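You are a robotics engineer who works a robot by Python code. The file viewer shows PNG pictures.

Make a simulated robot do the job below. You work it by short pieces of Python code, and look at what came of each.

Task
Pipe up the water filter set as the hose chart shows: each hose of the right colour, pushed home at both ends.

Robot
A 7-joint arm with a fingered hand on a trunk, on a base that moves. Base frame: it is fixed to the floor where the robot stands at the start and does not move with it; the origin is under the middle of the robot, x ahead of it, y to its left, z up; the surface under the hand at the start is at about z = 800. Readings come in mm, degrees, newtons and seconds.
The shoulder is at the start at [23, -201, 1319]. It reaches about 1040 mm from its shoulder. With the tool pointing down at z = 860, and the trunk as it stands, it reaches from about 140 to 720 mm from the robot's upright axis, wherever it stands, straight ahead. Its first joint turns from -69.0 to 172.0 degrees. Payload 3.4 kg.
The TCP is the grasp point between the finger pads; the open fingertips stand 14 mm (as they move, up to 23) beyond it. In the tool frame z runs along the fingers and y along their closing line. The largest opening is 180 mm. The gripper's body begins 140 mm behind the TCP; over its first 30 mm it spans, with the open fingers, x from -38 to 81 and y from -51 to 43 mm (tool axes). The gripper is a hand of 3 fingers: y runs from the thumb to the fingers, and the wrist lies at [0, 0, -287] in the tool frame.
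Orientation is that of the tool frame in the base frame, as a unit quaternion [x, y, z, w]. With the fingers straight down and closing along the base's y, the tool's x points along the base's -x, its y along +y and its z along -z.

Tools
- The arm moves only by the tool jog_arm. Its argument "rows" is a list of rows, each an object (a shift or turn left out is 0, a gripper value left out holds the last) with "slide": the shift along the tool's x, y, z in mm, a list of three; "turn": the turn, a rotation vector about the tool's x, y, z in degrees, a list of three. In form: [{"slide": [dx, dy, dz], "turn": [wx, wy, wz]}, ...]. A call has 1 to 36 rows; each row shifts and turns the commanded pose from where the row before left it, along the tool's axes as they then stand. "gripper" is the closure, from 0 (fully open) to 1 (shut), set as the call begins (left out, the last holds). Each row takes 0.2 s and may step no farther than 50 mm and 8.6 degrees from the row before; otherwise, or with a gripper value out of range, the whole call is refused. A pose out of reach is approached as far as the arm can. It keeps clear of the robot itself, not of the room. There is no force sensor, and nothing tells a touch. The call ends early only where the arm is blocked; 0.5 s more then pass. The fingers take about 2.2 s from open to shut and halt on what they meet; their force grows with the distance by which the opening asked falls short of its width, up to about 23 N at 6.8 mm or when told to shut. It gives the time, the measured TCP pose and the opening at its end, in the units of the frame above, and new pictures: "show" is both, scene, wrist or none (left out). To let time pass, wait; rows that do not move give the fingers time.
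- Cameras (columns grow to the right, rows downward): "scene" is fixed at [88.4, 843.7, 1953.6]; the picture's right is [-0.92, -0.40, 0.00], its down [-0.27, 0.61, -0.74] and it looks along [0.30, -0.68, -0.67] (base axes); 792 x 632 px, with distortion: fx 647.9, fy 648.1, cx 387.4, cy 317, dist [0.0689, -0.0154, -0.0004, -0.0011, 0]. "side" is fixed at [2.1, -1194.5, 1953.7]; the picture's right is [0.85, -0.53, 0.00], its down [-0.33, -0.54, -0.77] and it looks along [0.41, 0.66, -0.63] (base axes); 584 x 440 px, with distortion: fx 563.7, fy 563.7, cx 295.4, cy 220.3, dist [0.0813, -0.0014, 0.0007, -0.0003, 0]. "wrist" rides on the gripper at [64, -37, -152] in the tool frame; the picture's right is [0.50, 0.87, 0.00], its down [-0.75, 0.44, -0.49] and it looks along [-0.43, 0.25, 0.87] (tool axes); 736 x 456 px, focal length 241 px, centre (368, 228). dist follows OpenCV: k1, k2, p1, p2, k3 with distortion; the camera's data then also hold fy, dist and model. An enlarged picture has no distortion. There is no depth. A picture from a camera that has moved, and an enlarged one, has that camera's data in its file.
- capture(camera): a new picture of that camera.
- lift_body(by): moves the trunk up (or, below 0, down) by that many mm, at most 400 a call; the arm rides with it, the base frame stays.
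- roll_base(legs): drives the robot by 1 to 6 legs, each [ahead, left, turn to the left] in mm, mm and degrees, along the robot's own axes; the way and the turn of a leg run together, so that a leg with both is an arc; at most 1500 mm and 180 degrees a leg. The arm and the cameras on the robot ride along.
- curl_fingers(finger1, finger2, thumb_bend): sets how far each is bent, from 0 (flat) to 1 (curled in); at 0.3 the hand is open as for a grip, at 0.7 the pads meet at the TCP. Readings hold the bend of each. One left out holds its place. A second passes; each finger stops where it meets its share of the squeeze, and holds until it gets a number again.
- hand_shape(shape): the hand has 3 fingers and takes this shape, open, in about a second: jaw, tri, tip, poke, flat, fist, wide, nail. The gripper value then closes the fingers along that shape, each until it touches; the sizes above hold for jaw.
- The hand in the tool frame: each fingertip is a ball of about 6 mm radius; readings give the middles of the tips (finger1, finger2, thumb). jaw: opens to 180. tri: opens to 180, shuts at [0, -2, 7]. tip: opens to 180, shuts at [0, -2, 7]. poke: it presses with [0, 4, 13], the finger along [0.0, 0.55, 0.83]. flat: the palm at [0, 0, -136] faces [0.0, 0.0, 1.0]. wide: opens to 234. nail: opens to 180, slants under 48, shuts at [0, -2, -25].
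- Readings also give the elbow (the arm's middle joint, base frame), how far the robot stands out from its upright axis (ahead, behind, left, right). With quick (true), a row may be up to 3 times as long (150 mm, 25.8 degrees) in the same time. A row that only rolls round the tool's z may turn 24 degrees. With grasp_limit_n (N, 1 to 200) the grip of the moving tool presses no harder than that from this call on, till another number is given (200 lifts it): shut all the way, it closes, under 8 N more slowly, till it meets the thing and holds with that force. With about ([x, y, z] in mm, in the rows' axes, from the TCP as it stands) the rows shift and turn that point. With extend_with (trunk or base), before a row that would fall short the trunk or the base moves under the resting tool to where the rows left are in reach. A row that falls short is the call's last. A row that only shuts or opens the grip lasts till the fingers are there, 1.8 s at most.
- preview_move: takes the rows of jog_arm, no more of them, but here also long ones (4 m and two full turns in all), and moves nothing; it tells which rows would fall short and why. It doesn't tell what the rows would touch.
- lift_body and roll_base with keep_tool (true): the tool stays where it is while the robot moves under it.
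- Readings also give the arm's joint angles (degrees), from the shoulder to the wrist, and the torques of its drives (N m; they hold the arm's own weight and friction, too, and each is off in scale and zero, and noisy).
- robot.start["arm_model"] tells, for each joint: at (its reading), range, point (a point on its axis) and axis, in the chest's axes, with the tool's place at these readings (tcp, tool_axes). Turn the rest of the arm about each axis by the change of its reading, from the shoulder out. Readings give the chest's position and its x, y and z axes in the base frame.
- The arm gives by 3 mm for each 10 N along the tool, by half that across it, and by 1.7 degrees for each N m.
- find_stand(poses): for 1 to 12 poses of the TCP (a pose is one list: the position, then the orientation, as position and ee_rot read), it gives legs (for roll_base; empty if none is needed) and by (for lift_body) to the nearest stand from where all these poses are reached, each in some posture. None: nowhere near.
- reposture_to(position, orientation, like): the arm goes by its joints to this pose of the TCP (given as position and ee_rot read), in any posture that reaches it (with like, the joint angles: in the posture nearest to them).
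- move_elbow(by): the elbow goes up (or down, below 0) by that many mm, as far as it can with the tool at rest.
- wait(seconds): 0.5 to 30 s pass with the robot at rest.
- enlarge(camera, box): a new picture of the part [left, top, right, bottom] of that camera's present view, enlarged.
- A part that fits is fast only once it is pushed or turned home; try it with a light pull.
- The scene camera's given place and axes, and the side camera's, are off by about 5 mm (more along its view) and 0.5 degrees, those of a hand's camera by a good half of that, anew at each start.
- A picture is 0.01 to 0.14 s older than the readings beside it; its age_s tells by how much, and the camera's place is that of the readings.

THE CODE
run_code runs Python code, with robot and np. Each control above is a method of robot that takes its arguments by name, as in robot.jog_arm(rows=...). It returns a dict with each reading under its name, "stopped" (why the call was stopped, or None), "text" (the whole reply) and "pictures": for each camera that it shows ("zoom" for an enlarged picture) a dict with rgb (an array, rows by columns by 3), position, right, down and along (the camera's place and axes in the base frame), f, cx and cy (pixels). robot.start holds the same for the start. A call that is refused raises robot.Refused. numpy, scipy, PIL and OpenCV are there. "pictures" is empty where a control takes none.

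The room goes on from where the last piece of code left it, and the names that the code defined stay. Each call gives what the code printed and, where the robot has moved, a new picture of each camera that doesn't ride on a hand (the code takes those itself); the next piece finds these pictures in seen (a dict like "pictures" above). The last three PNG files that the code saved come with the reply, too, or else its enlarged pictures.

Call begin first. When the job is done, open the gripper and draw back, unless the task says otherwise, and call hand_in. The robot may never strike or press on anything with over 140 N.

Request:
begin()

```text
The code runs in /workdir/runs/start0.
t: 0.0
position: [523.9, -17.4, 1178.4]
ee_rot: [0.0, 1.0, 0.002, 0.0]
finger_gap: 179.9
shape: jaw
bend: [0.3, 0.3, 0.3]
fingertips: [[83.5, 48.3, 7.2], [-83.3, 47.4, 7.1], [0.4, -97.1, 6.9]]
joint angles: [90.9, 23.8, -67.7, 106.3, 96.8, -111.5, -6.2]
joint torques: [23.33, 0.61, 9.15, -0.28, -0.91, 0.22, -0.15]
elbow: [384.0, -327.1, 1333.3]
trunk travel left (down, up): [-425.0, 117.0]
robot x, y, heading: [-0.6, 3.3, 0.2]
stands out: [616.0, 256.0, 238.0, 407.0]
chest position: [6.4, -3.3, 1319.5]
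chest axes: [[0.9999, 0.0, -0.0118], [0.0, 1.0, 0.0029], [0.0118, -0.0029, 0.9999]]
at 0 s; pictures: scene, side
```

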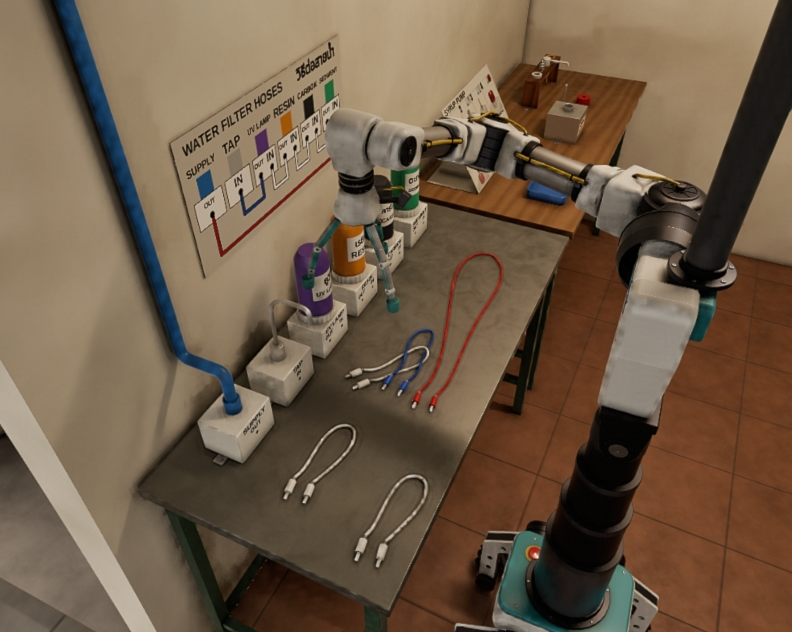

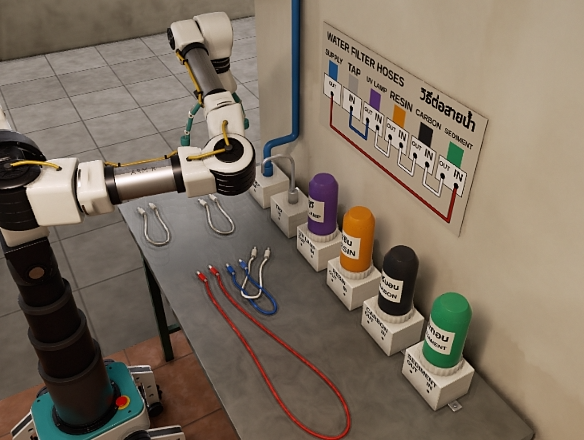

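```python
from PIL import Image
print(robot.start.keys())
print(robot.start['arm_model'])
def save(p,name):
    Image.fromarray(p['rgb']).save(name)
r=robot.enlarge(camera='side',box=[310,10,500,240]); save(r['pictures']['zoom'],'a.png'); print(r['text'])
r=robot.enlarge(camera='scene',box=[180,200,440,470]); save(r['pictures']['zoom'],'b.png')
r=robot.capture(camera='wrist'); save(r['pictures']['wrist'],'c.png'); print({k:v for k,v in r['pictures']['wrist'].items() if k!='rgb'})
```

```text
dict_keys(['stopped', 'text', 't', 'position', 'ee_rot', 'finger_gap', 'shape', 'bend', 'fingertips', 'joint angles', 'joint torques', 'elbow', 'trunk travel left (down, up)', 'robot x, y, heading', 'stands out', 'chest position', 'chest axes', 'pictures', 'arm_model'])
{'at': [90.85, 23.76, -67.66, 106.26, 96.8, -111.53, -6.2], 'range': [[-66.0, 170.0], [-23.0, 147.0], [-147.0, 147.0], [2.0, 144.0], [-164.0, 164.0], [-115.0, 115.0], [-172.0, 172.0]], 'point': [[15.7, -122.2, 0.9], [15.7, -197.2, 1.1], [121.4, -243.7, 3.2], [379.6, -325.0, 20.3], [421.9, -224.5, 65.7], [510.8, -7.8, 154.5], [511.5, -8.0, 99.6]], 'axis': [[0.0, -1.0, 0.0029], [0.0181, -0.0029, -0.9998], [0.9151, -0.4029, 0.0177], [-0.1699, -0.3452, 0.923], [0.0949, 0.9266, 0.364], [0.9941, -0.1075, 0.0145], [0.014, -0.0048, -0.9999]], 'slides': [False, False, False, False, False, False, False], 'tcp': [514.8, -9.2, -132.6], 'tool_axes': [[-0.9999, -0.0005, -0.014], [-0.0004, 1.0, -0.0048], [0.014, -0.0048, -0.9999]]}
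1.94 times; it has an f, cx and cy of its own
{'position': array([ 459.9,  -52.5, 1330.7]), 'right': array([-4.997e-01,  8.662e-01,  1.000e-04]), 'down': array([0.7544, 0.4351, 0.4914]), 'along': array([ 0.4256,  0.2457, -0.8709]), 'f': 241.4, 'cx': 368.0, 'cy': 228.0, 'age_s': 0.015}
at 0 s; pictures: a.png, b.png, c.png
```

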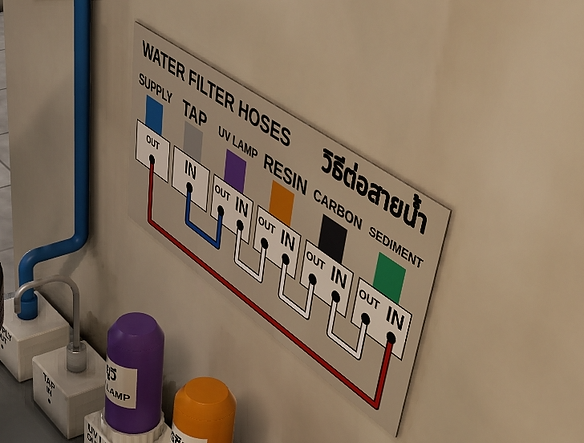

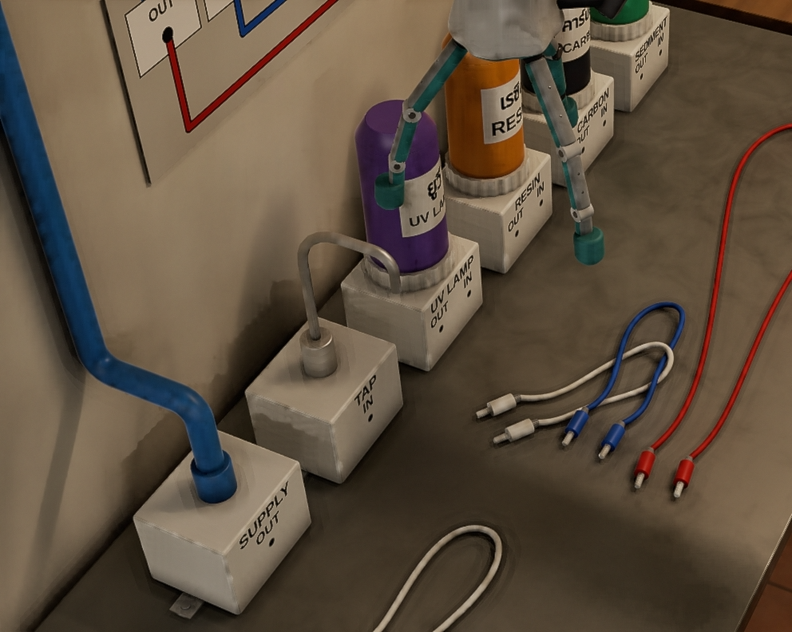

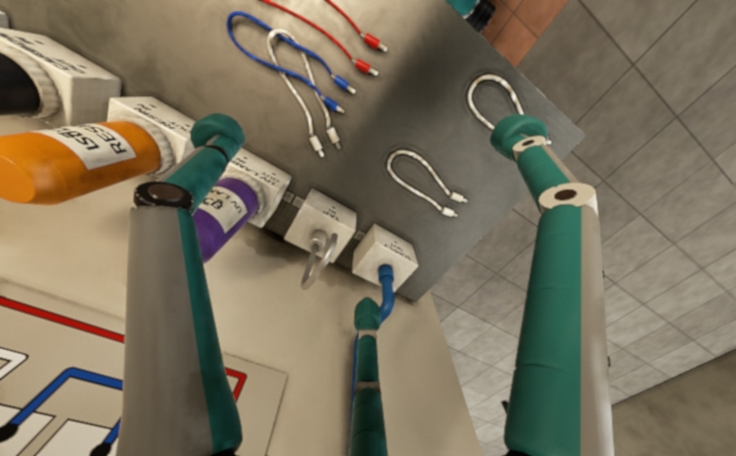

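```python
import pickle
PICS={}
def zoom(cam,box,name):
    r=robot.enlarge(camera=cam,box=box); p=r['pictures']['zoom']; PICS[name]=p; save(p,name+'.png'); return p
def cap(cam,name):
    r=robot.capture(camera=cam); p=r['pictures'][cam]; PICS[name]=p; save(p,name+'.png'); return p
for k,v in robot.start['pictures'].items(): print(k,{a:b for a,b in v.items() if a!='rgb'})
p=zoom('scene',[335,315,465,419],'s_h1');print({a:b for a,b in p.items() if a!='rgb'})
p=zoom('side',[185,235,295,318],'d_h1');print({a:b for a,b in p.items() if a!='rgb'})
p=zoom('side',[290,230,490,420],'d_u1');print({a:b for a,b in p.items() if a!='rgb'})
```

```text
scene {'position': array([  88.4,  843.7, 1953.6]), 'right': array([-0.9173, -0.3981,  0.    ]), 'down': array([-0.2663,  0.6136, -0.7434]), 'along': array([ 0.2959, -0.6819, -0.6689]), 'f': 647.9, 'cx': 387.4, 'cy': 317.0, 'fy': 648.1, 'dist': array([ 0.0689, -0.0154, -0.0004, -0.0011,  0.    ]), 'model': 'radial', 'age_s': 0.096}
wrist {'position': array([ 459.9,  -52.5, 1330.7]), 'right': array([-4.997e-01,  8.662e-01,  1.000e-04]), 'down': array([0.7544, 0.4351, 0.4914]), 'along': array([ 0.4256,  0.2457, -0.8709]), 'f': 241.4, 'cx': 368.0, 'cy': 228.0, 'age_s': 0.015}
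side {'position': array([    2.1, -1194.5,  1953.7]), 'right': array([ 0.8496, -0.5274,  0.    ]), 'down': array([-0.3342, -0.5384, -0.7736]), 'along': array([ 0.408 ,  0.6573, -0.6337]), 'f': 563.7, 'cx': 295.4, 'cy': 220.3, 'fy': 563.7, 'dist': array([ 0.0813, -0.0014,  0.0007, -0.0003,  0.    ]), 'model': 'radial', 'age_s': 0.079}
{'position': array([  88.4,  843.7, 1953.6]), 'right': array([-0.9173, -0.3981,  0.    ]), 'down': array([-0.2663,  0.6136, -0.7434]), 'along': array([ 0.2959, -0.6819, -0.6689]), 'f': 3947.6, 'cx': 319.2, 'cy': 12.1, 'age_s': 0.096}
{'position': array([    2.1, -1194.5,  1953.7]), 'right': array([ 0.8496, -0.5274,  0.    ]), 'down': array([-0.3342, -0.5384, -0.7736]), 'along': array([ 0.408 ,  0.6573, -0.6337]), 'f': 3003.3, 'cx': 586.0, 'cy': -77.3, 'age_s': 0.079}
{'position': array([    2.1, -1194.5,  1953.7]), 'right': array([ 0.8496, -0.5274,  0.    ]), 'down': array([-0.3342, -0.5384, -0.7736]), 'along': array([ 0.408 ,  0.6573, -0.6337]), 'f': 1327.4, 'cx': 71.2, 'cy': -22.6, 'age_s': 0.079}
at 0 s; pictures: s_h1.png, d_h1.png, d_u1.png
```

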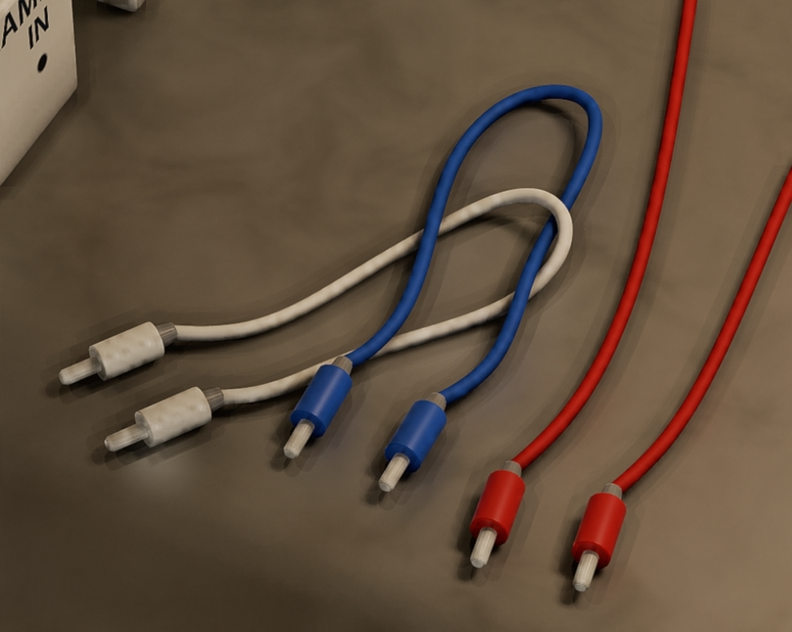

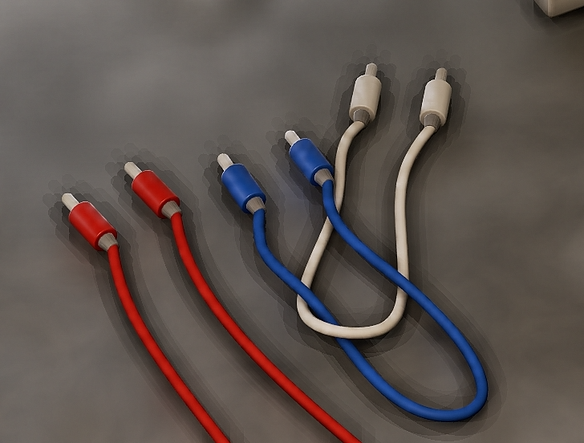

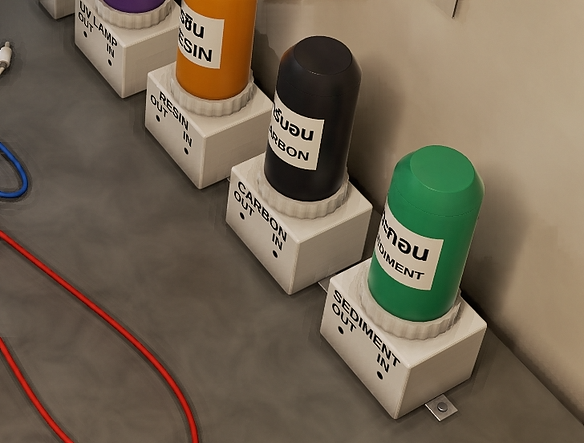

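```python
import cv2
from scipy.spatial.transform import Rotation as Rot
np.set_printoptions(precision=2,suppress=True,linewidth=150)
def ray(p,u,v):
    fy=p.get('fy',p['f'])
    if 'dist' in p:
        K=np.array([[p['f'],0,p['cx']],[0,fy,p['cy']],[0,0,1.]])
        x,y=cv2.undistortPoints(np.array([[[u,v]]],float),K,np.array(p['dist']))[0,0]
    else: x,y=(u-p['cx'])/p['f'],(v-p['cy'])/fy
    d=x*p['right']+y*p['down']+p['along']; return np.array(p['position'],float),d/np.linalg.norm(d)
def onz(p,u,v,z):
    o,d=ray(p,u,v); return o+d*(z-o[2])/d[2]
def tri(obs):
    A=np.zeros((3,3));b=np.zeros(3);rs=[ray(*o) for o in obs]
    for o,d in rs:
        M=np.eye(3)-np.outer(d,d);A+=M;b+=M@o
    X=np.linalg.solve(A,b)
    return X,np.array([np.linalg.norm(np.cross(X-o,d)) for o,d in rs])
def proj(p,X):
    d=np.array(X,float)-p['position'];x=d@p['right']/(d@p['along']);y=d@p['down']/(d@p['along'])
    if 'dist' in p:
        k1,k2,p1,p2,k3=p['dist'];r2=x*x+y*y;s=1+k1*r2+k2*r2*r2+k3*r2**3
        x,y=x*s+2*p1*x*y+p2*(r2+2*x*x),y*s+p1*(r2+2*y*y)+2*p2*x*y
    return np.array([p['cx']+p['f']*x,p['cy']+p.get('fy',p['f'])*y])
S,D=PICS['s_h1'],PICS['d_h1']
for n,a,b in [('w1 tip',(63,378),(442,70)),('w1 rear',(174,331),(432,125)),('w2 tip',(108,445),(372,66)),('w2 rear',(222,397),(359,122)),('b1 tip',(291,453),(290,134)),('b1 rear',(345,359),(327,181)),('b2 tip',(386,486),(223,157)),('b2 rear',(440,397),(258,209)),('r1 tip',(478,563),(129,167)),('r1 rear',(515,464),(175,213)),('r2 tip',(581,586),(67,197)),('r2 rear',(614,487),(112,246))]:
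    print(n,*tri([(S,*a),(D,*b)]))
p=zoom('scene',[270,415,440,575],'s_h2')
p=zoom('side',[125,185,255,265],'d_h2')
p=zoom('scene',[290,190,440,370],'s_u1')
```

```text
w1 tip [598.19 -81.13 814.42] [0.81 0.81]
w1 rear [ 569.07 -119.85  816.48] [0.01 0.01]
w2 tip [566.71 -56.86 814.06] [1.11 1.11]
w2 rear [536.8  -95.72 815.88] [0.47 0.47]
b1 tip [501.18 -81.78 813.48] [0.68 0.68]
b1 rear [ 499.1  -130.37  818.99] [1.06 1.06]
b2 tip [460.97 -79.96 814.69] [0.57 0.57]
b2 rear [ 458.23 -128.22  817.18] [0.86 0.86]
r1 tip [414.64 -59.18 813.93] [0.94 0.94]
r1 rear [ 419.05 -107.66  817.25] [0.76 0.76]
r2 tip [375.65 -63.62 814.72] [0.54 0.54]
r2 rear [ 380.3  -112.07  816.94] [0.9 0.9]
at 0 s; pictures: s_h2.png, d_h2.png, s_u1.png
```

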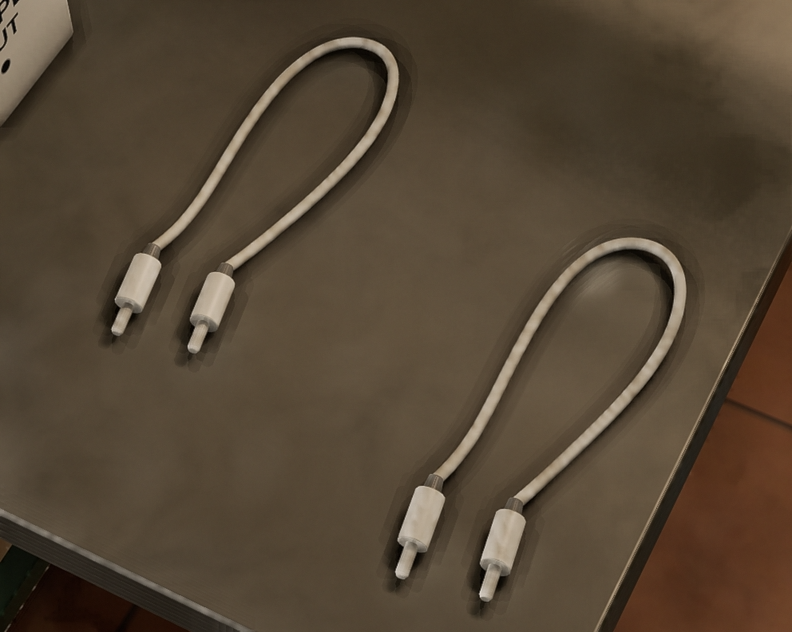

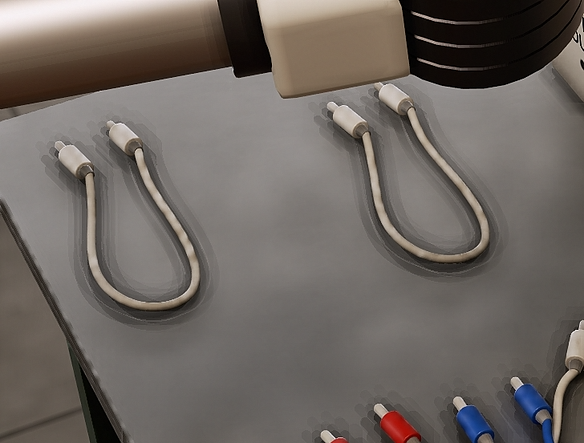

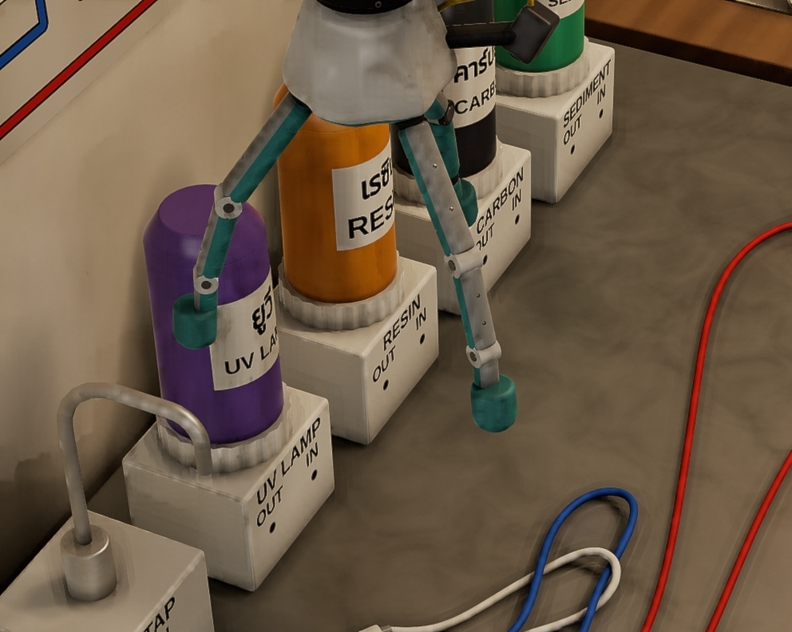

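```python
S,D=PICS['s_u1'],PICS['d_u1']
for n,a,b in [('UVout',(272,528),(85,47)),('UVin',(314,475),(110,62)),('Rout',(386,385),(157,119)),('Rin',(422,338),(186,151)),('Cin',(517,220),(275,254)),('Sout',(572,150),(340,330)),('Sin',(601,113),(380,375)),('Sed top near',(614,46),(401,376)),('Sed bottom',(612,135),(397,418))]:
    print(n,*tri([(S,*a),(D,*b)]))
S,D=PICS['s_h2'],PICS['d_h2']
for n,a,b in [('w3 tip',(117,332),(380,86)),('w3 rear',(155,246),(411,110)),('w4 tip',(193,349),(331,105)),('w4 rear',(228,265),(366,133)),('w5 tip',(402,575),(111,124)),('w5 rear',(437,477),(138,151)),('w6 tip',(486,597),(59,145)),('w6 rear',(517,501),(89,174))]:
    print(n,*tri([(S,*a),(D,*b)]))
def length(p,pts,z=812):
    P=np.array([onz(p,*q,z) for q in pts]);return np.linalg.norm(np.diff(P,axis=0),axis=1).sum(),P
print(length(S,[(155,246),(185,220),(215,175),(245,125),(285,75),(330,47),(360,42),(385,55),(394,80),(380,120),(340,170),(290,218),(228,265)])[0])
print(length(S,[(437,477),(470,440),(500,385),(530,320),(570,270),(610,246),(645,245),(675,265),(681,300),(660,360),(620,405),(570,455),(517,501)])[0])
S=PICS['s_h1']
print(length(S,[(174,331),(230,330),(280,316),(350,280),(420,238),(480,208),(530,195),(558,208),(565,240),(545,280),(500,308),(400,343),(300,380),(222,397)])[0])
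print(length(S,[(345,359),(385,335),(412,290),(432,220),(452,160),(495,110),(550,91),(585,100),(596,130),(580,180),(535,260),(510,330),(480,375),(440,397)])[0])
S=robot.start['pictures']['scene']
print(length(S,[(419,392),(433,376),(441,355),(447,320),(452,280),(462,262),(482,253),(498,258),(500,275),(490,300),(472,335),(455,370),(436,397)]))
for q in [(138,490),(388,613),(572,237),(420,200)]: print(onz(S,*q,808))
for q in [(229,460),(243,463),(274,422),(287,406),(314,372)]: print(onz(S,*q,808))
```

```text
UVout [ 672.11 -157.26  835.15] [6.53 6.53]
UVin [ 669.79 -209.75  847.02] [0.76 0.76]
Rout [ 663.98 -319.71  846.92] [1.4 1.4]
Rin [ 662.01 -379.77  848.04] [1.08 1.08]
Cin [ 654.59 -548.83  848.06] [0.37 0.37]
Sout [ 649.58 -657.9   848.85] [0.6 0.6]
Sin [ 647.04 -718.35  850.05] [0.2 0.2]
Sed top near [ 643.13 -748.15  896.36] [6.59 6.59]
Sed bottom [ 648.2  -746.84  811.08] [2.32 2.32]
w3 tip [564.86 258.45 810.2 ] [0.93 0.93]
w3 rear [568.7  210.69 817.52] [1.55 1.55]
w4 tip [523.54 253.21 812.72] [1.53 1.53]
w4 rear [529.64 204.88 815.89] [1.46 1.46]
w5 tip [377.45 318.55 811.26] [1.21 1.21]
w5 rear [381.22 270.19 817.32] [1.84 1.84]
w6 tip [336.61 313.33 812.29] [1.6 1.6]
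w6 rear [342.07 265.41 815.66] [1.46 1.46]
353.82276328615075
357.36437078398046
368.3842209658908
389.77985108960985
(np.float64(1233.2049474306045), array([[ 421.71, -109.61,  812.  ],
       [ 409.46, -170.1 ,  812.  ],
       [ 415.96, -244.05,  812.  ],
       [ 445.49, -371.47,  812.  ],
       [ 488.71, -534.93,  812.  ],
       [ 489.65, -625.37,  812.  ],
       [ 449.54, -690.36,  812.  ],
       [ 399.36, -685.26,  812.  ],
       [ 371.55, -610.15,  812.  ],
       [ 365.77, -493.89,  812.  ],
       [ 367.91, -343.06,  812.  ],
       [ 367.68, -209.7 ,  812.  ],
       [ 380.07, -111.05,  812.  ]]))
[848.5  354.12 808.  ]
[287.8  380.89 808.  ]
[ 224.53 -881.49  808.  ]
[ 725.99 -895.79  808.  ]
[722.06 222.58 808.  ]
[690.86 217.52 808.  ]
[687.83  97.97 808.  ]
[684.63  46.34 808.  ]
[678.61 -71.79 808.  ]
at 0 s; pictures: none, as the robot has not moved
```

```python
ST={}
def upd(r):
    ST.update({k:r[k] for k in r if k not in('pictures','text')}); return r
def grip(g,n=1,**kw):
    return upd(robot.jog_arm(rows=[{}]*n,gripper=g,**kw))
for sh in ['jaw','tri','tip','nail']:
    r=upd(robot.hand_shape(shape=sh))
    for g in [0.5,0.7,0.8,0.9,1.0]:
        r=grip(g); print(sh,g,r['finger_gap'],r['bend'],r['fingertips'],r['t'])
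        if g==0.9:
            zoom('scene',[310,190,420,330],'hs_'+sh); cap('wrist','hw_'+sh)
def mont(names,out,cols=2,scale=1):
    ims=[Image.fromarray(PICS[n]['rgb']) for n in names]
    w=max(i.width for i in ims);h=max(i.height for i in ims);rows=(len(ims)+cols-1)//cols
    M=Image.new('RGB',(w*cols,h*rows))
    for k,i in enumerate(ims): M.paste(i,((k%cols)*w,(k//cols)*h))
    if scale!=1: M=M.resize((int(M.width*scale),int(M.height*scale)),Image.LANCZOS)
    M.save(out)
mont(['hs_jaw','hs_tri','hs_tip','hs_nail'],'m1.png',4,0.8); mont(['hw_jaw','hw_tri','hw_tip','hw_nail'],'m2.png')
```

```text
jaw 0.5 89.5 [0.5, 0.5, 0.5] [[43.1, 24.8, 7.2], [-43.7, 25.3, 6.8], [-0.1, -51.0, 7.1]] 3.8
jaw 0.7 53.1 [0.58, 0.58, 0.58] [[29.0, 16.0, 6.6], [-28.7, 16.1, 7.2], [0.2, -32.5, 6.7]] 5.2
jaw 0.8 35.3 [0.62, 0.62, 0.62] [[20.6, 12.6, 7.5], [-20.4, 11.4, 6.5], [0.2, -23.8, 7.7]] 6.4
jaw 0.9 15.3 [0.68, 0.68, 0.66] [[11.0, 5.4, 7.7], [-11.3, 5.8, 7.1], [-0.4, -14.0, 7.1]] 7.5
jaw 1.0 0.0 [0.71, 0.71, 0.71] [[3.2, 3.2, 6.8], [-4.1, 3.4, 7.4], [0.2, -2.9, 6.1]] 8.8
tri 0.5 88.7 [0.5, 0.5, 0.5] [[44.8, 25.4, 7.1], [-44.6, 25.7, 7.2], [0.6, -51.7, 6.6]] 11.9
tri 0.7 52.3 [0.58, 0.58, 0.58] [[27.9, 15.9, 7.2], [-27.1, 16.3, 8.3], [-0.3, -32.8, 7.3]] 13.3
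tri 0.8 37.4 [0.62, 0.62, 0.62] [[21.4, 12.2, 7.0], [-20.6, 12.2, 8.0], [-0.2, -24.1, 7.2]] 14.4
tri 0.9 16.4 [0.66, 0.66, 0.66] [[12.9, 7.5, 7.0], [-12.7, 7.0, 7.6], [-0.1, -14.4, 7.3]] 15.9
tri 1.0 0.0 [0.7, 0.7, 0.71] [[3.4, 3.5, 6.1], [-3.6, 2.2, 6.4], [-0.6, -2.6, 6.1]] 17.1
tip 0.5 90.9 [0.5, 0.5, 0.5] [[44.4, 26.1, 7.7], [-45.8, 25.8, 7.3], [0.1, -52.6, 7.2]] 19.9
tip 0.7 53.8 [0.58, 0.58, 0.58] [[29.2, 15.9, 7.3], [-28.1, 15.5, 7.3], [-0.1, -33.1, 6.9]] 21.2
tip 0.8 35.7 [0.62, 0.62, 0.62] [[20.0, 12.3, 6.8], [-19.7, 12.6, 6.0], [0.2, -23.6, 6.2]] 22.6
tip 0.9 18.2 [0.66, 0.66, 0.66] [[12.8, 8.0, 7.2], [-12.0, 6.2, 7.2], [-0.2, -15.4, 7.1]] 24.1
tip 1.0 0.0 [0.7, 0.7, 0.71] [[4.8, 4.3, 7.0], [-3.1, 3.7, 8.2], [0.2, -2.1, 6.6]] 25.5
nail 0.5 89.3 [0.5, 0.5, 0.5] [[43.9, 24.4, 7.1], [-43.9, 26.0, 6.4], [-0.2, -50.8, 7.2]] 28.6
nail 0.7 55.7 [0.63, 0.63, 0.48] [[25.3, 14.2, -16.9], [-24.4, 15.9, -15.0], [-0.6, -31.1, -15.2]] 30.0
nail 0.8 34.8 [0.68, 0.68, 0.48] [[20.1, 11.9, -25.1], [-19.9, 12.2, -25.4], [-0.7, -23.4, -25.4]] 31.2
nail 0.9 17.5 [0.71, 0.71, 0.48] [[12.6, 6.7, -25.6], [-12.9, 8.0, -25.3], [-0.5, -14.9, -25.5]] 32.5
nail 1.0 0.2 [0.75, 0.75, 0.51] [[3.8, 3.4, -25.4], [-3.5, 2.8, -25.7], [0.4, -3.6, -25.9]] 33.9
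at 34 s; pictures: scene, side, hs_nail.png, hw_nail.png, m2.png
```

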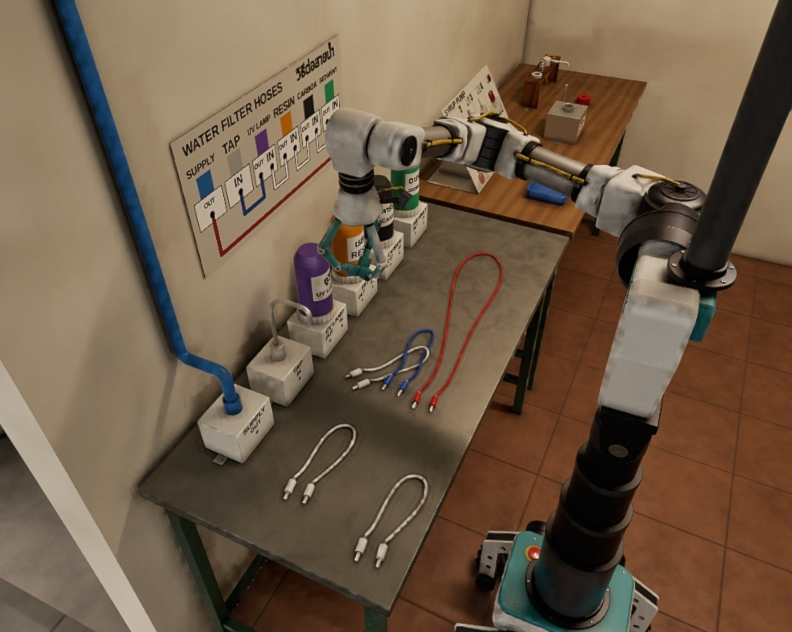

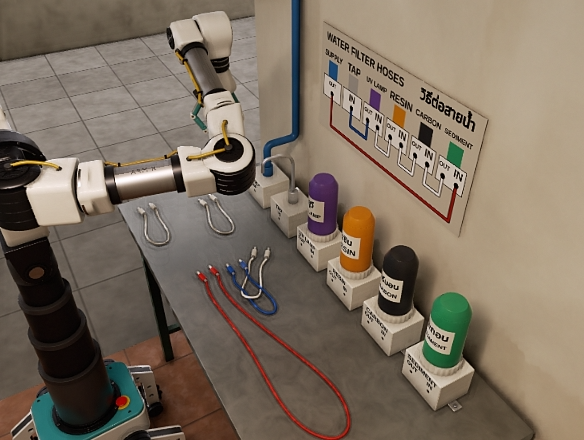

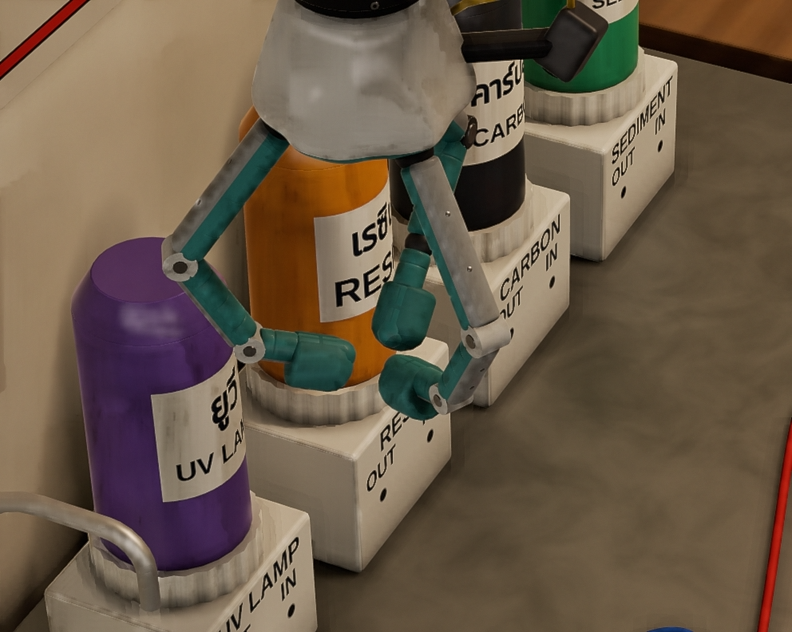

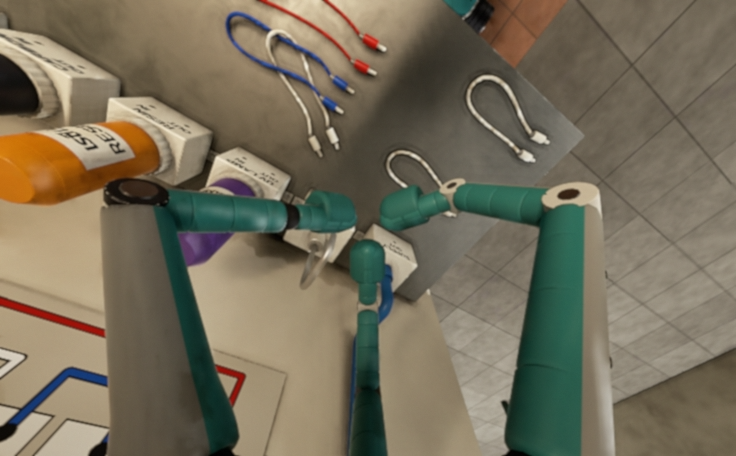

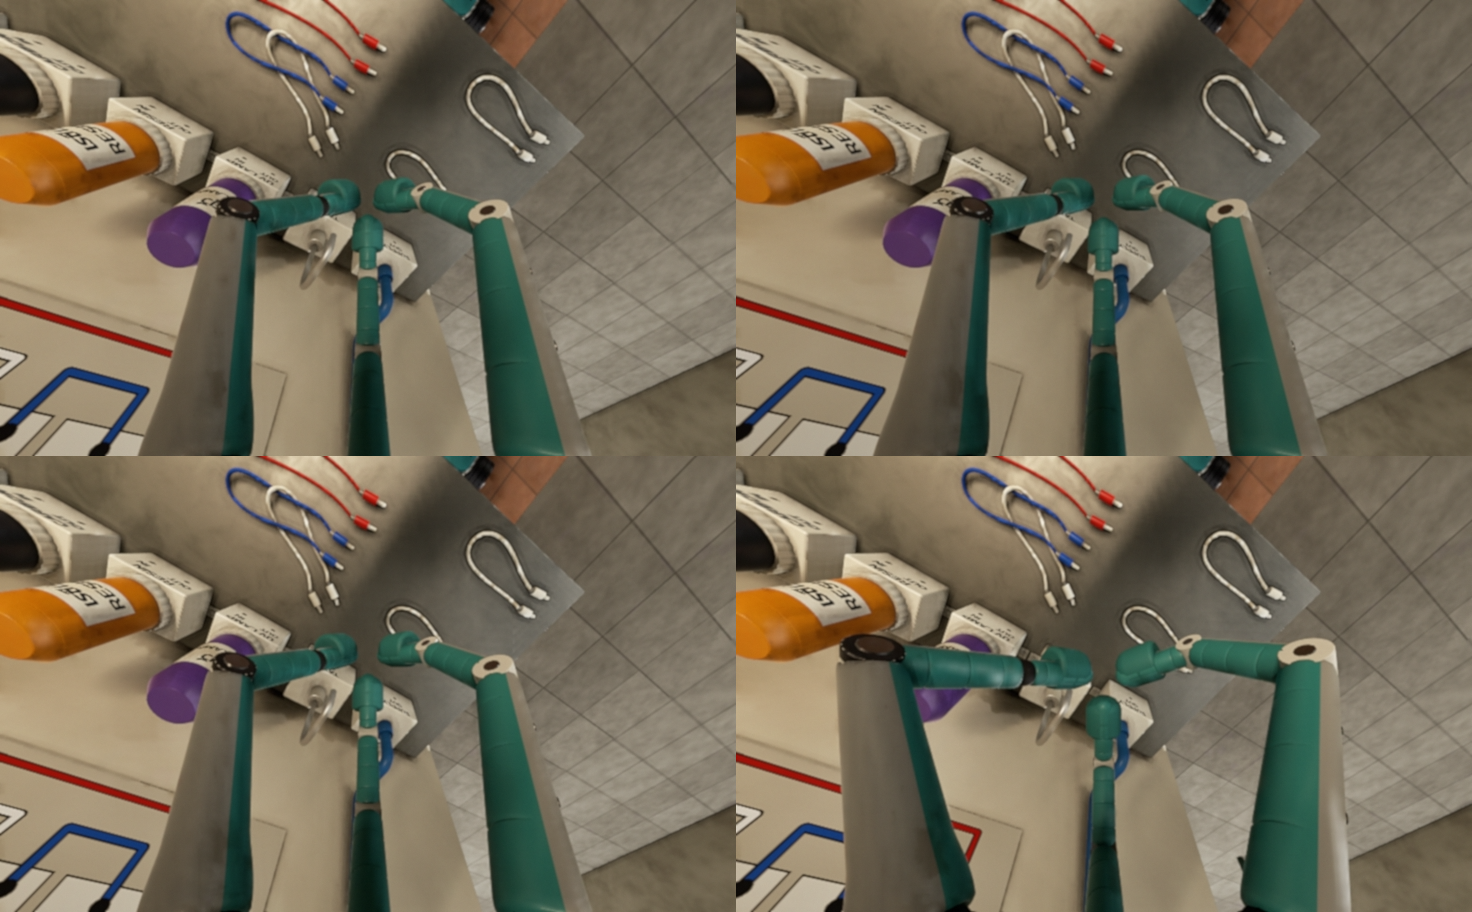

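View /workdir/runs/start0/m1.png

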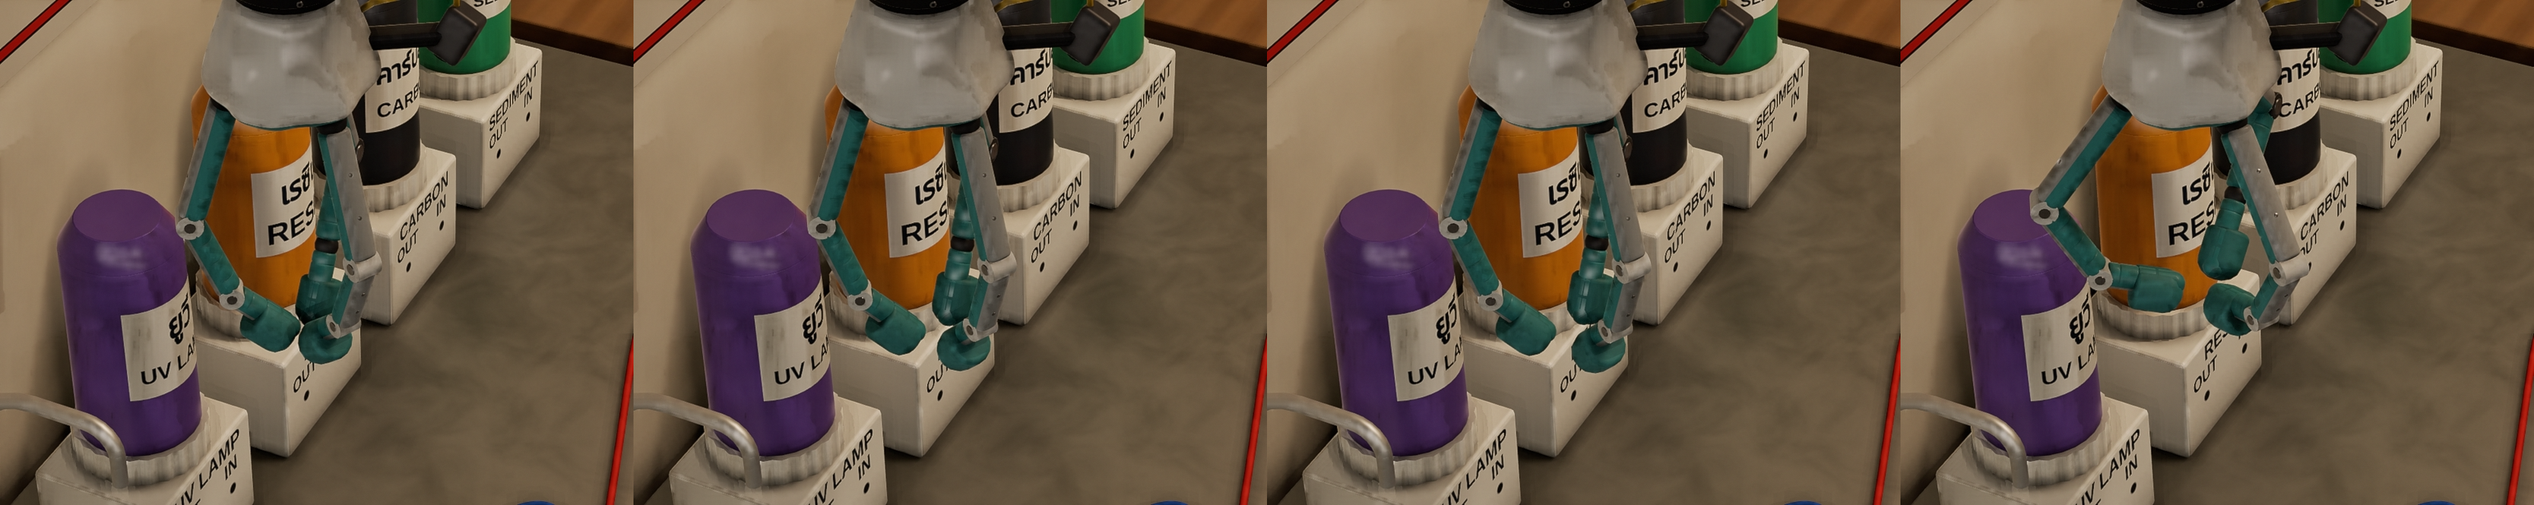

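```python
import os
def zq(cam,box,name):
    r=robot.enlarge(camera=cam,box=box); p=r['pictures']['zoom']; PICS[name]=p; return p
def cq(cam,name):
    r=robot.capture(camera=cam); p=r['pictures'][cam]; PICS[name]=p; return p
def curl(f1=None,f2=None,th=None):
    kw={}
    if f1 is not None: kw['finger1']=f1
    if f2 is not None: kw['finger2']=f2
    if th is not None: kw['thumb_bend']=th
    return upd(robot.curl_fingers(**kw))
r=upd(robot.hand_shape(shape='jaw'))
ns=[];nw=[]
for i,c in enumerate([(0.3,0,0.3),(0.3,0.15,0.3),(0.3,0.8,0.3),(0.3,0.9,0.3),(0.3,1.0,0.3),(0.66,1.0,0.66)]):
    r=curl(*c); r=upd(robot.wait(seconds=0.5)); print(c,r['finger_gap'],r['bend'],r['fingertips'])
    zq('scene',[280,180,430,330],f'c{i}'); cq('wrist',f'cw{i}'); ns.append(f'c{i}');nw.append(f'cw{i}')
mont(ns,'m1.png',3,0.8); mont(nw,'m2.png',3,0.8)
```

```text
(0.3, 0, 0.3) 151.6 [0.3, 0.0, 0.3] [[82.9, 47.4, 8.2], [-120.5, 69.3, -15.1], [0.5, -96.0, 6.3]]
(0.3, 0.15, 0.3) 151.6 [0.3, 0.15, 0.3] [[82.9, 47.4, 8.2], [-101.6, 59.1, -3.1], [0.5, -96.0, 6.3]]
(0.3, 0.8, 0.3) 151.6 [0.3, 0.71, 0.3] [[82.9, 47.4, 8.2], [-2.2, 1.3, 8.5], [0.5, -96.0, 6.3]]
(0.3, 0.9, 0.3) 151.6 [0.3, 0.87, 0.3] [[82.9, 47.4, 8.2], [30.9, -17.5, -32.3], [0.5, -96.0, 6.3]]
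(0.3, 1.0, 0.3) 151.6 [0.3, 1.0, 0.3] [[82.9, 47.4, 8.2], [37.8, -22.0, -69.5], [0.5, -96.0, 6.3]]
(0.66, 1.0, 0.66) 11.3 [0.66, 1.0, 0.67] [[12.6, 6.3, 7.1], [37.8, -22.0, -69.5], [-0.4, -14.9, 8.0]]
at 45 s; pictures: scene, side, m1.png, m2.png
```

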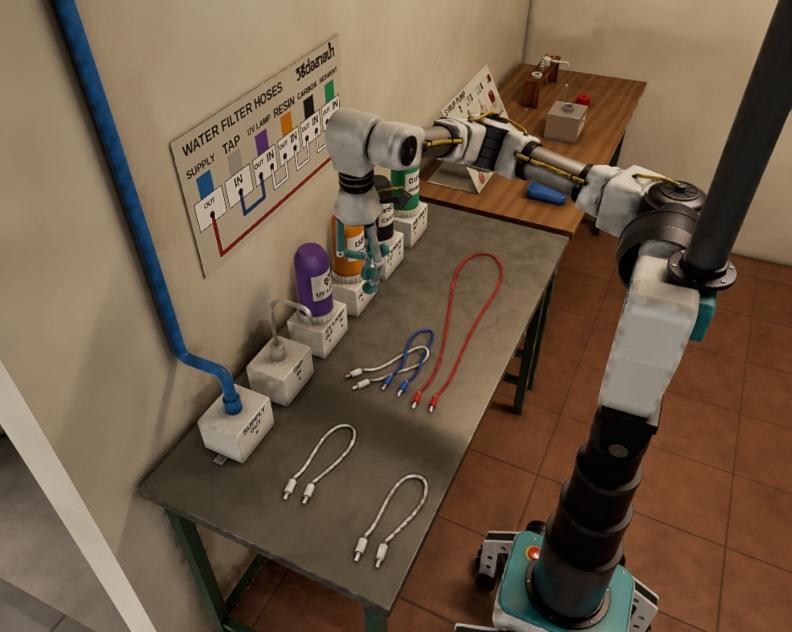

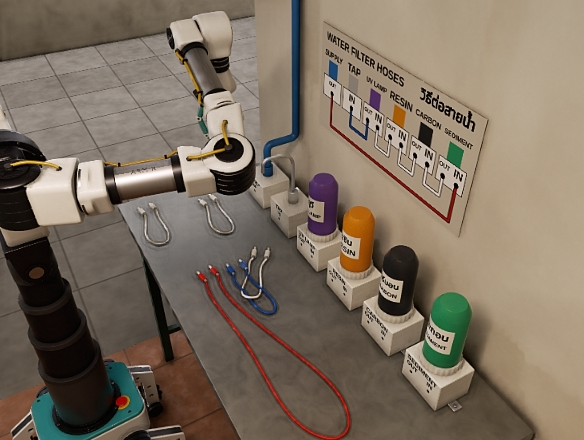

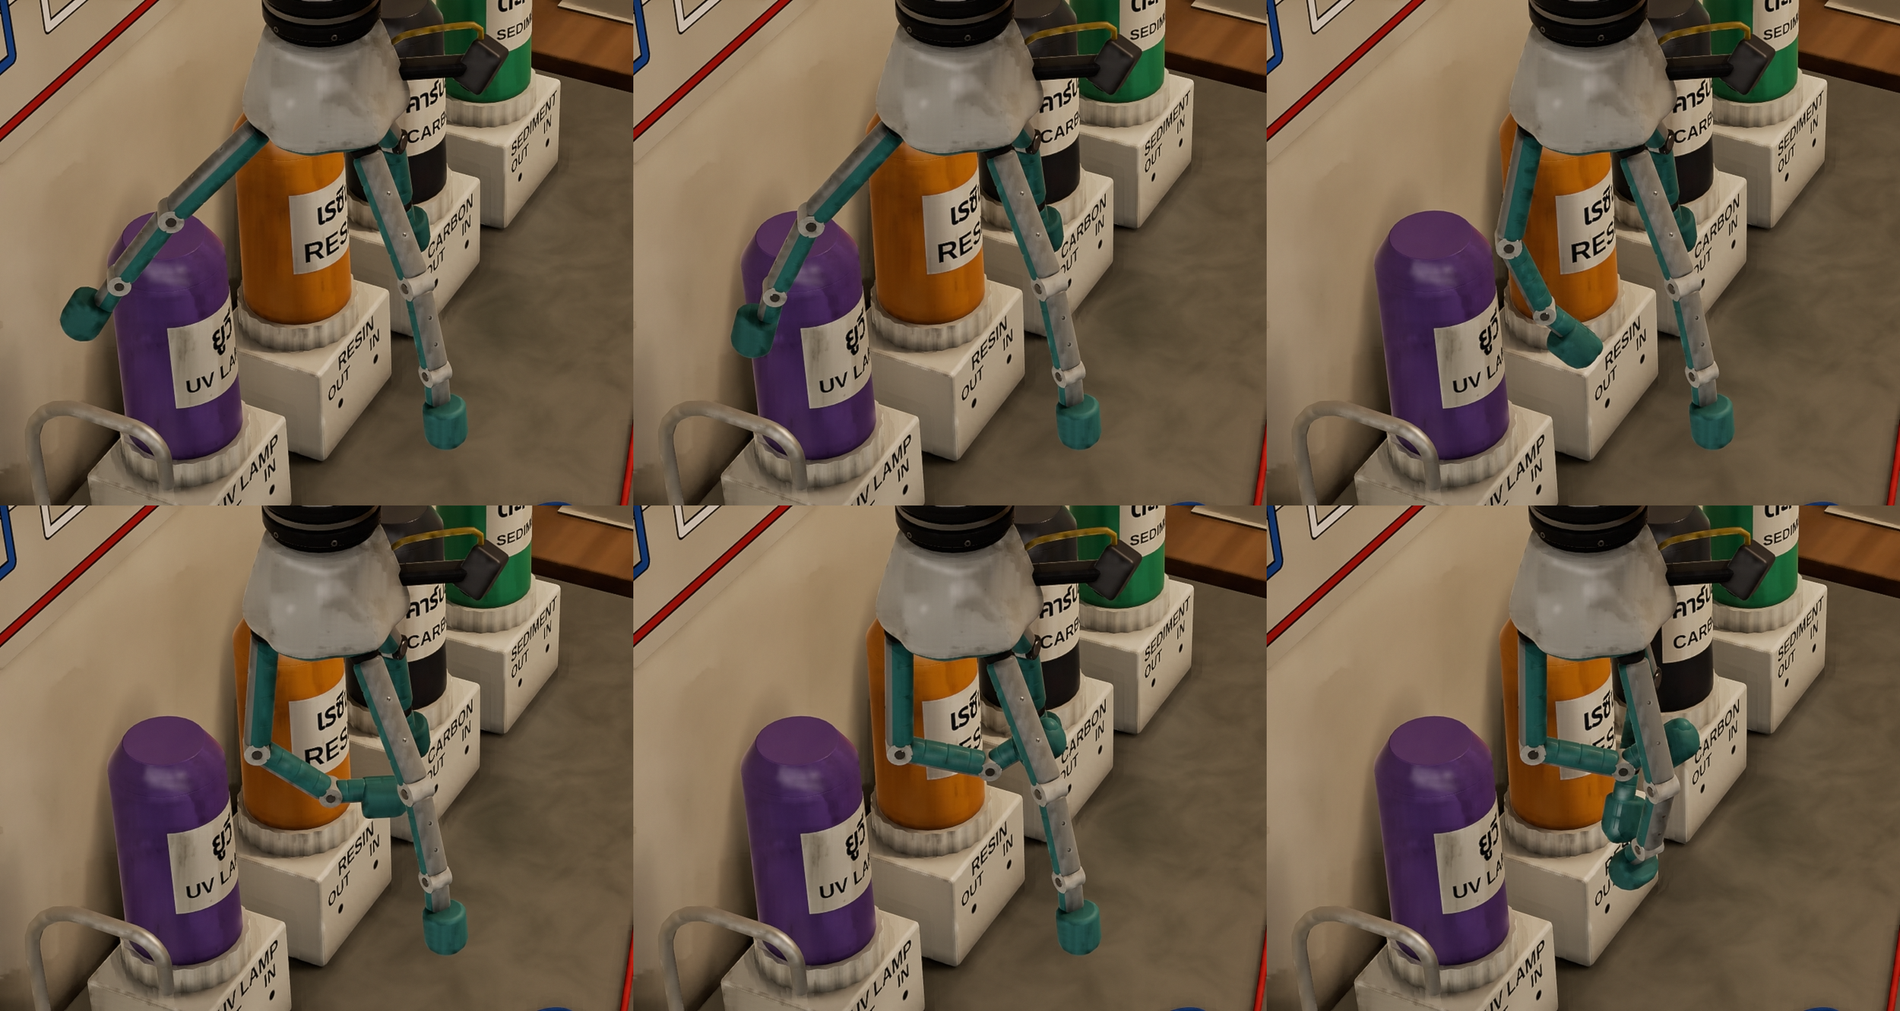

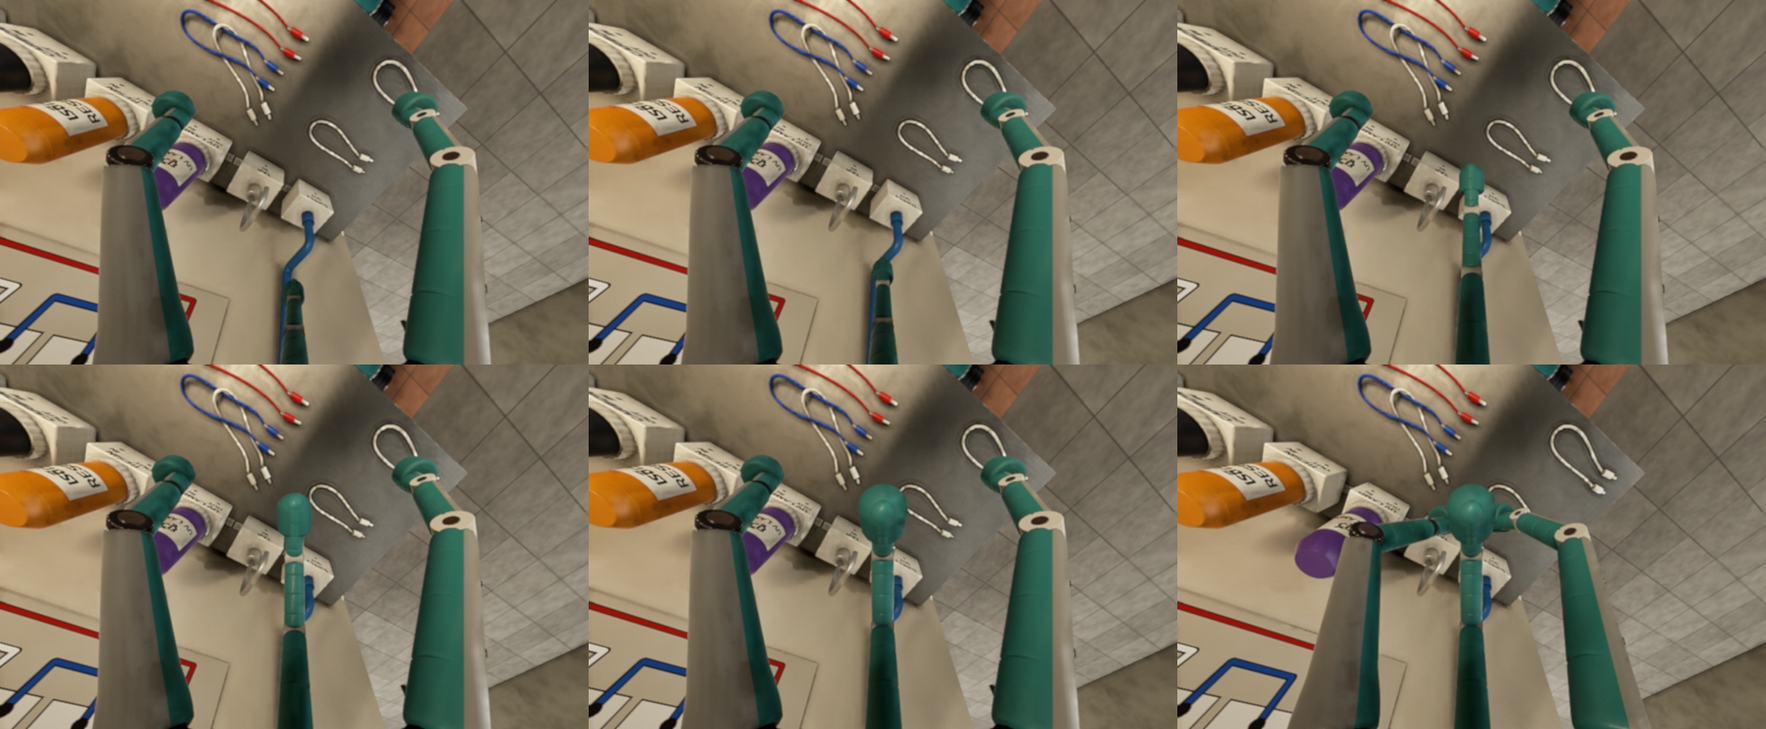

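```python
def pose():
    return np.array(ST['position'],float),Rot.from_quat(ST['ee_rot']).as_matrix()
def mkrows(p0,R0,p1,R1,step=30,astep=6,nmin=1):
    rv=Rot.from_matrix(R0.T@R1).as_rotvec(degrees=True)
    n=int(max(nmin,np.ceil(np.linalg.norm(p1-p0)/step),np.ceil(np.linalg.norm(rv)/astep)))
    rows=[];R=R0.copy();dR=Rot.from_rotvec(rv/n,degrees=True).as_matrix()
    for i in range(n):
        rows.append({'slide':(R.T@((p1-p0)/n)).tolist(),'turn':(rv/n).tolist()});R=R@dR
    return rows
def jog(rows,**kw):
    r=None
    for i in range(0,len(rows),36):
        r=upd(robot.jog_arm(rows=rows[i:i+36],**kw))
        if r['stopped']: print('STOPPED',r['stopped']); break
    return r
def err(p1,R1):
    p,R=pose();return p1-p,Rot.from_matrix(R1@R.T).as_rotvec(degrees=True)
def goto(p1,R1=None,step=30,astep=6,fix=1,**kw):
    p0,R0=pose();p1=np.array(p1,float);R1=R0 if R1 is None else R1
    r=jog(mkrows(p0,R0,p1,R1,step,astep),**kw)
    for k in range(fix):
        if r['stopped']: break
        e,a=err(p1,R1)
        if np.linalg.norm(e)>0.7 or np.linalg.norm(a)>0.5:
            p0,R0=pose(); r=jog(mkrows(p0,R0,p1,R1,step,astep))
    return r
def preview(p1,R1):
    p0,R0=pose();return robot.preview_move(rows=mkrows(p0,R0,np.array(p1,float),R1,100,15))
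def show(): print('pos',ST['position'],'q',ST['joint angles'],'base',ST['robot x, y, heading'],'elbow',ST['elbow'],'bend',ST['bend'])
p,R=pose()
R1=Rot.from_rotvec(-38*np.array([0.866,0.5,0]),degrees=True).as_matrix()@R
print(R1); print(preview([450,50,1200],R1)['text'])
```

```text
[[-0.95  0.09  0.31]
 [-0.09  0.84 -0.53]
 [-0.31 -0.53 -0.79]]
every row is in reach
fingertips at the last pose, as now bent (base frame): [[441.0, 50.0, 1186.0], [390.0, 65.0, 1254.0], [451.0, 33.0, 1201.0]]
at 45 s; pictures: scene, side
```

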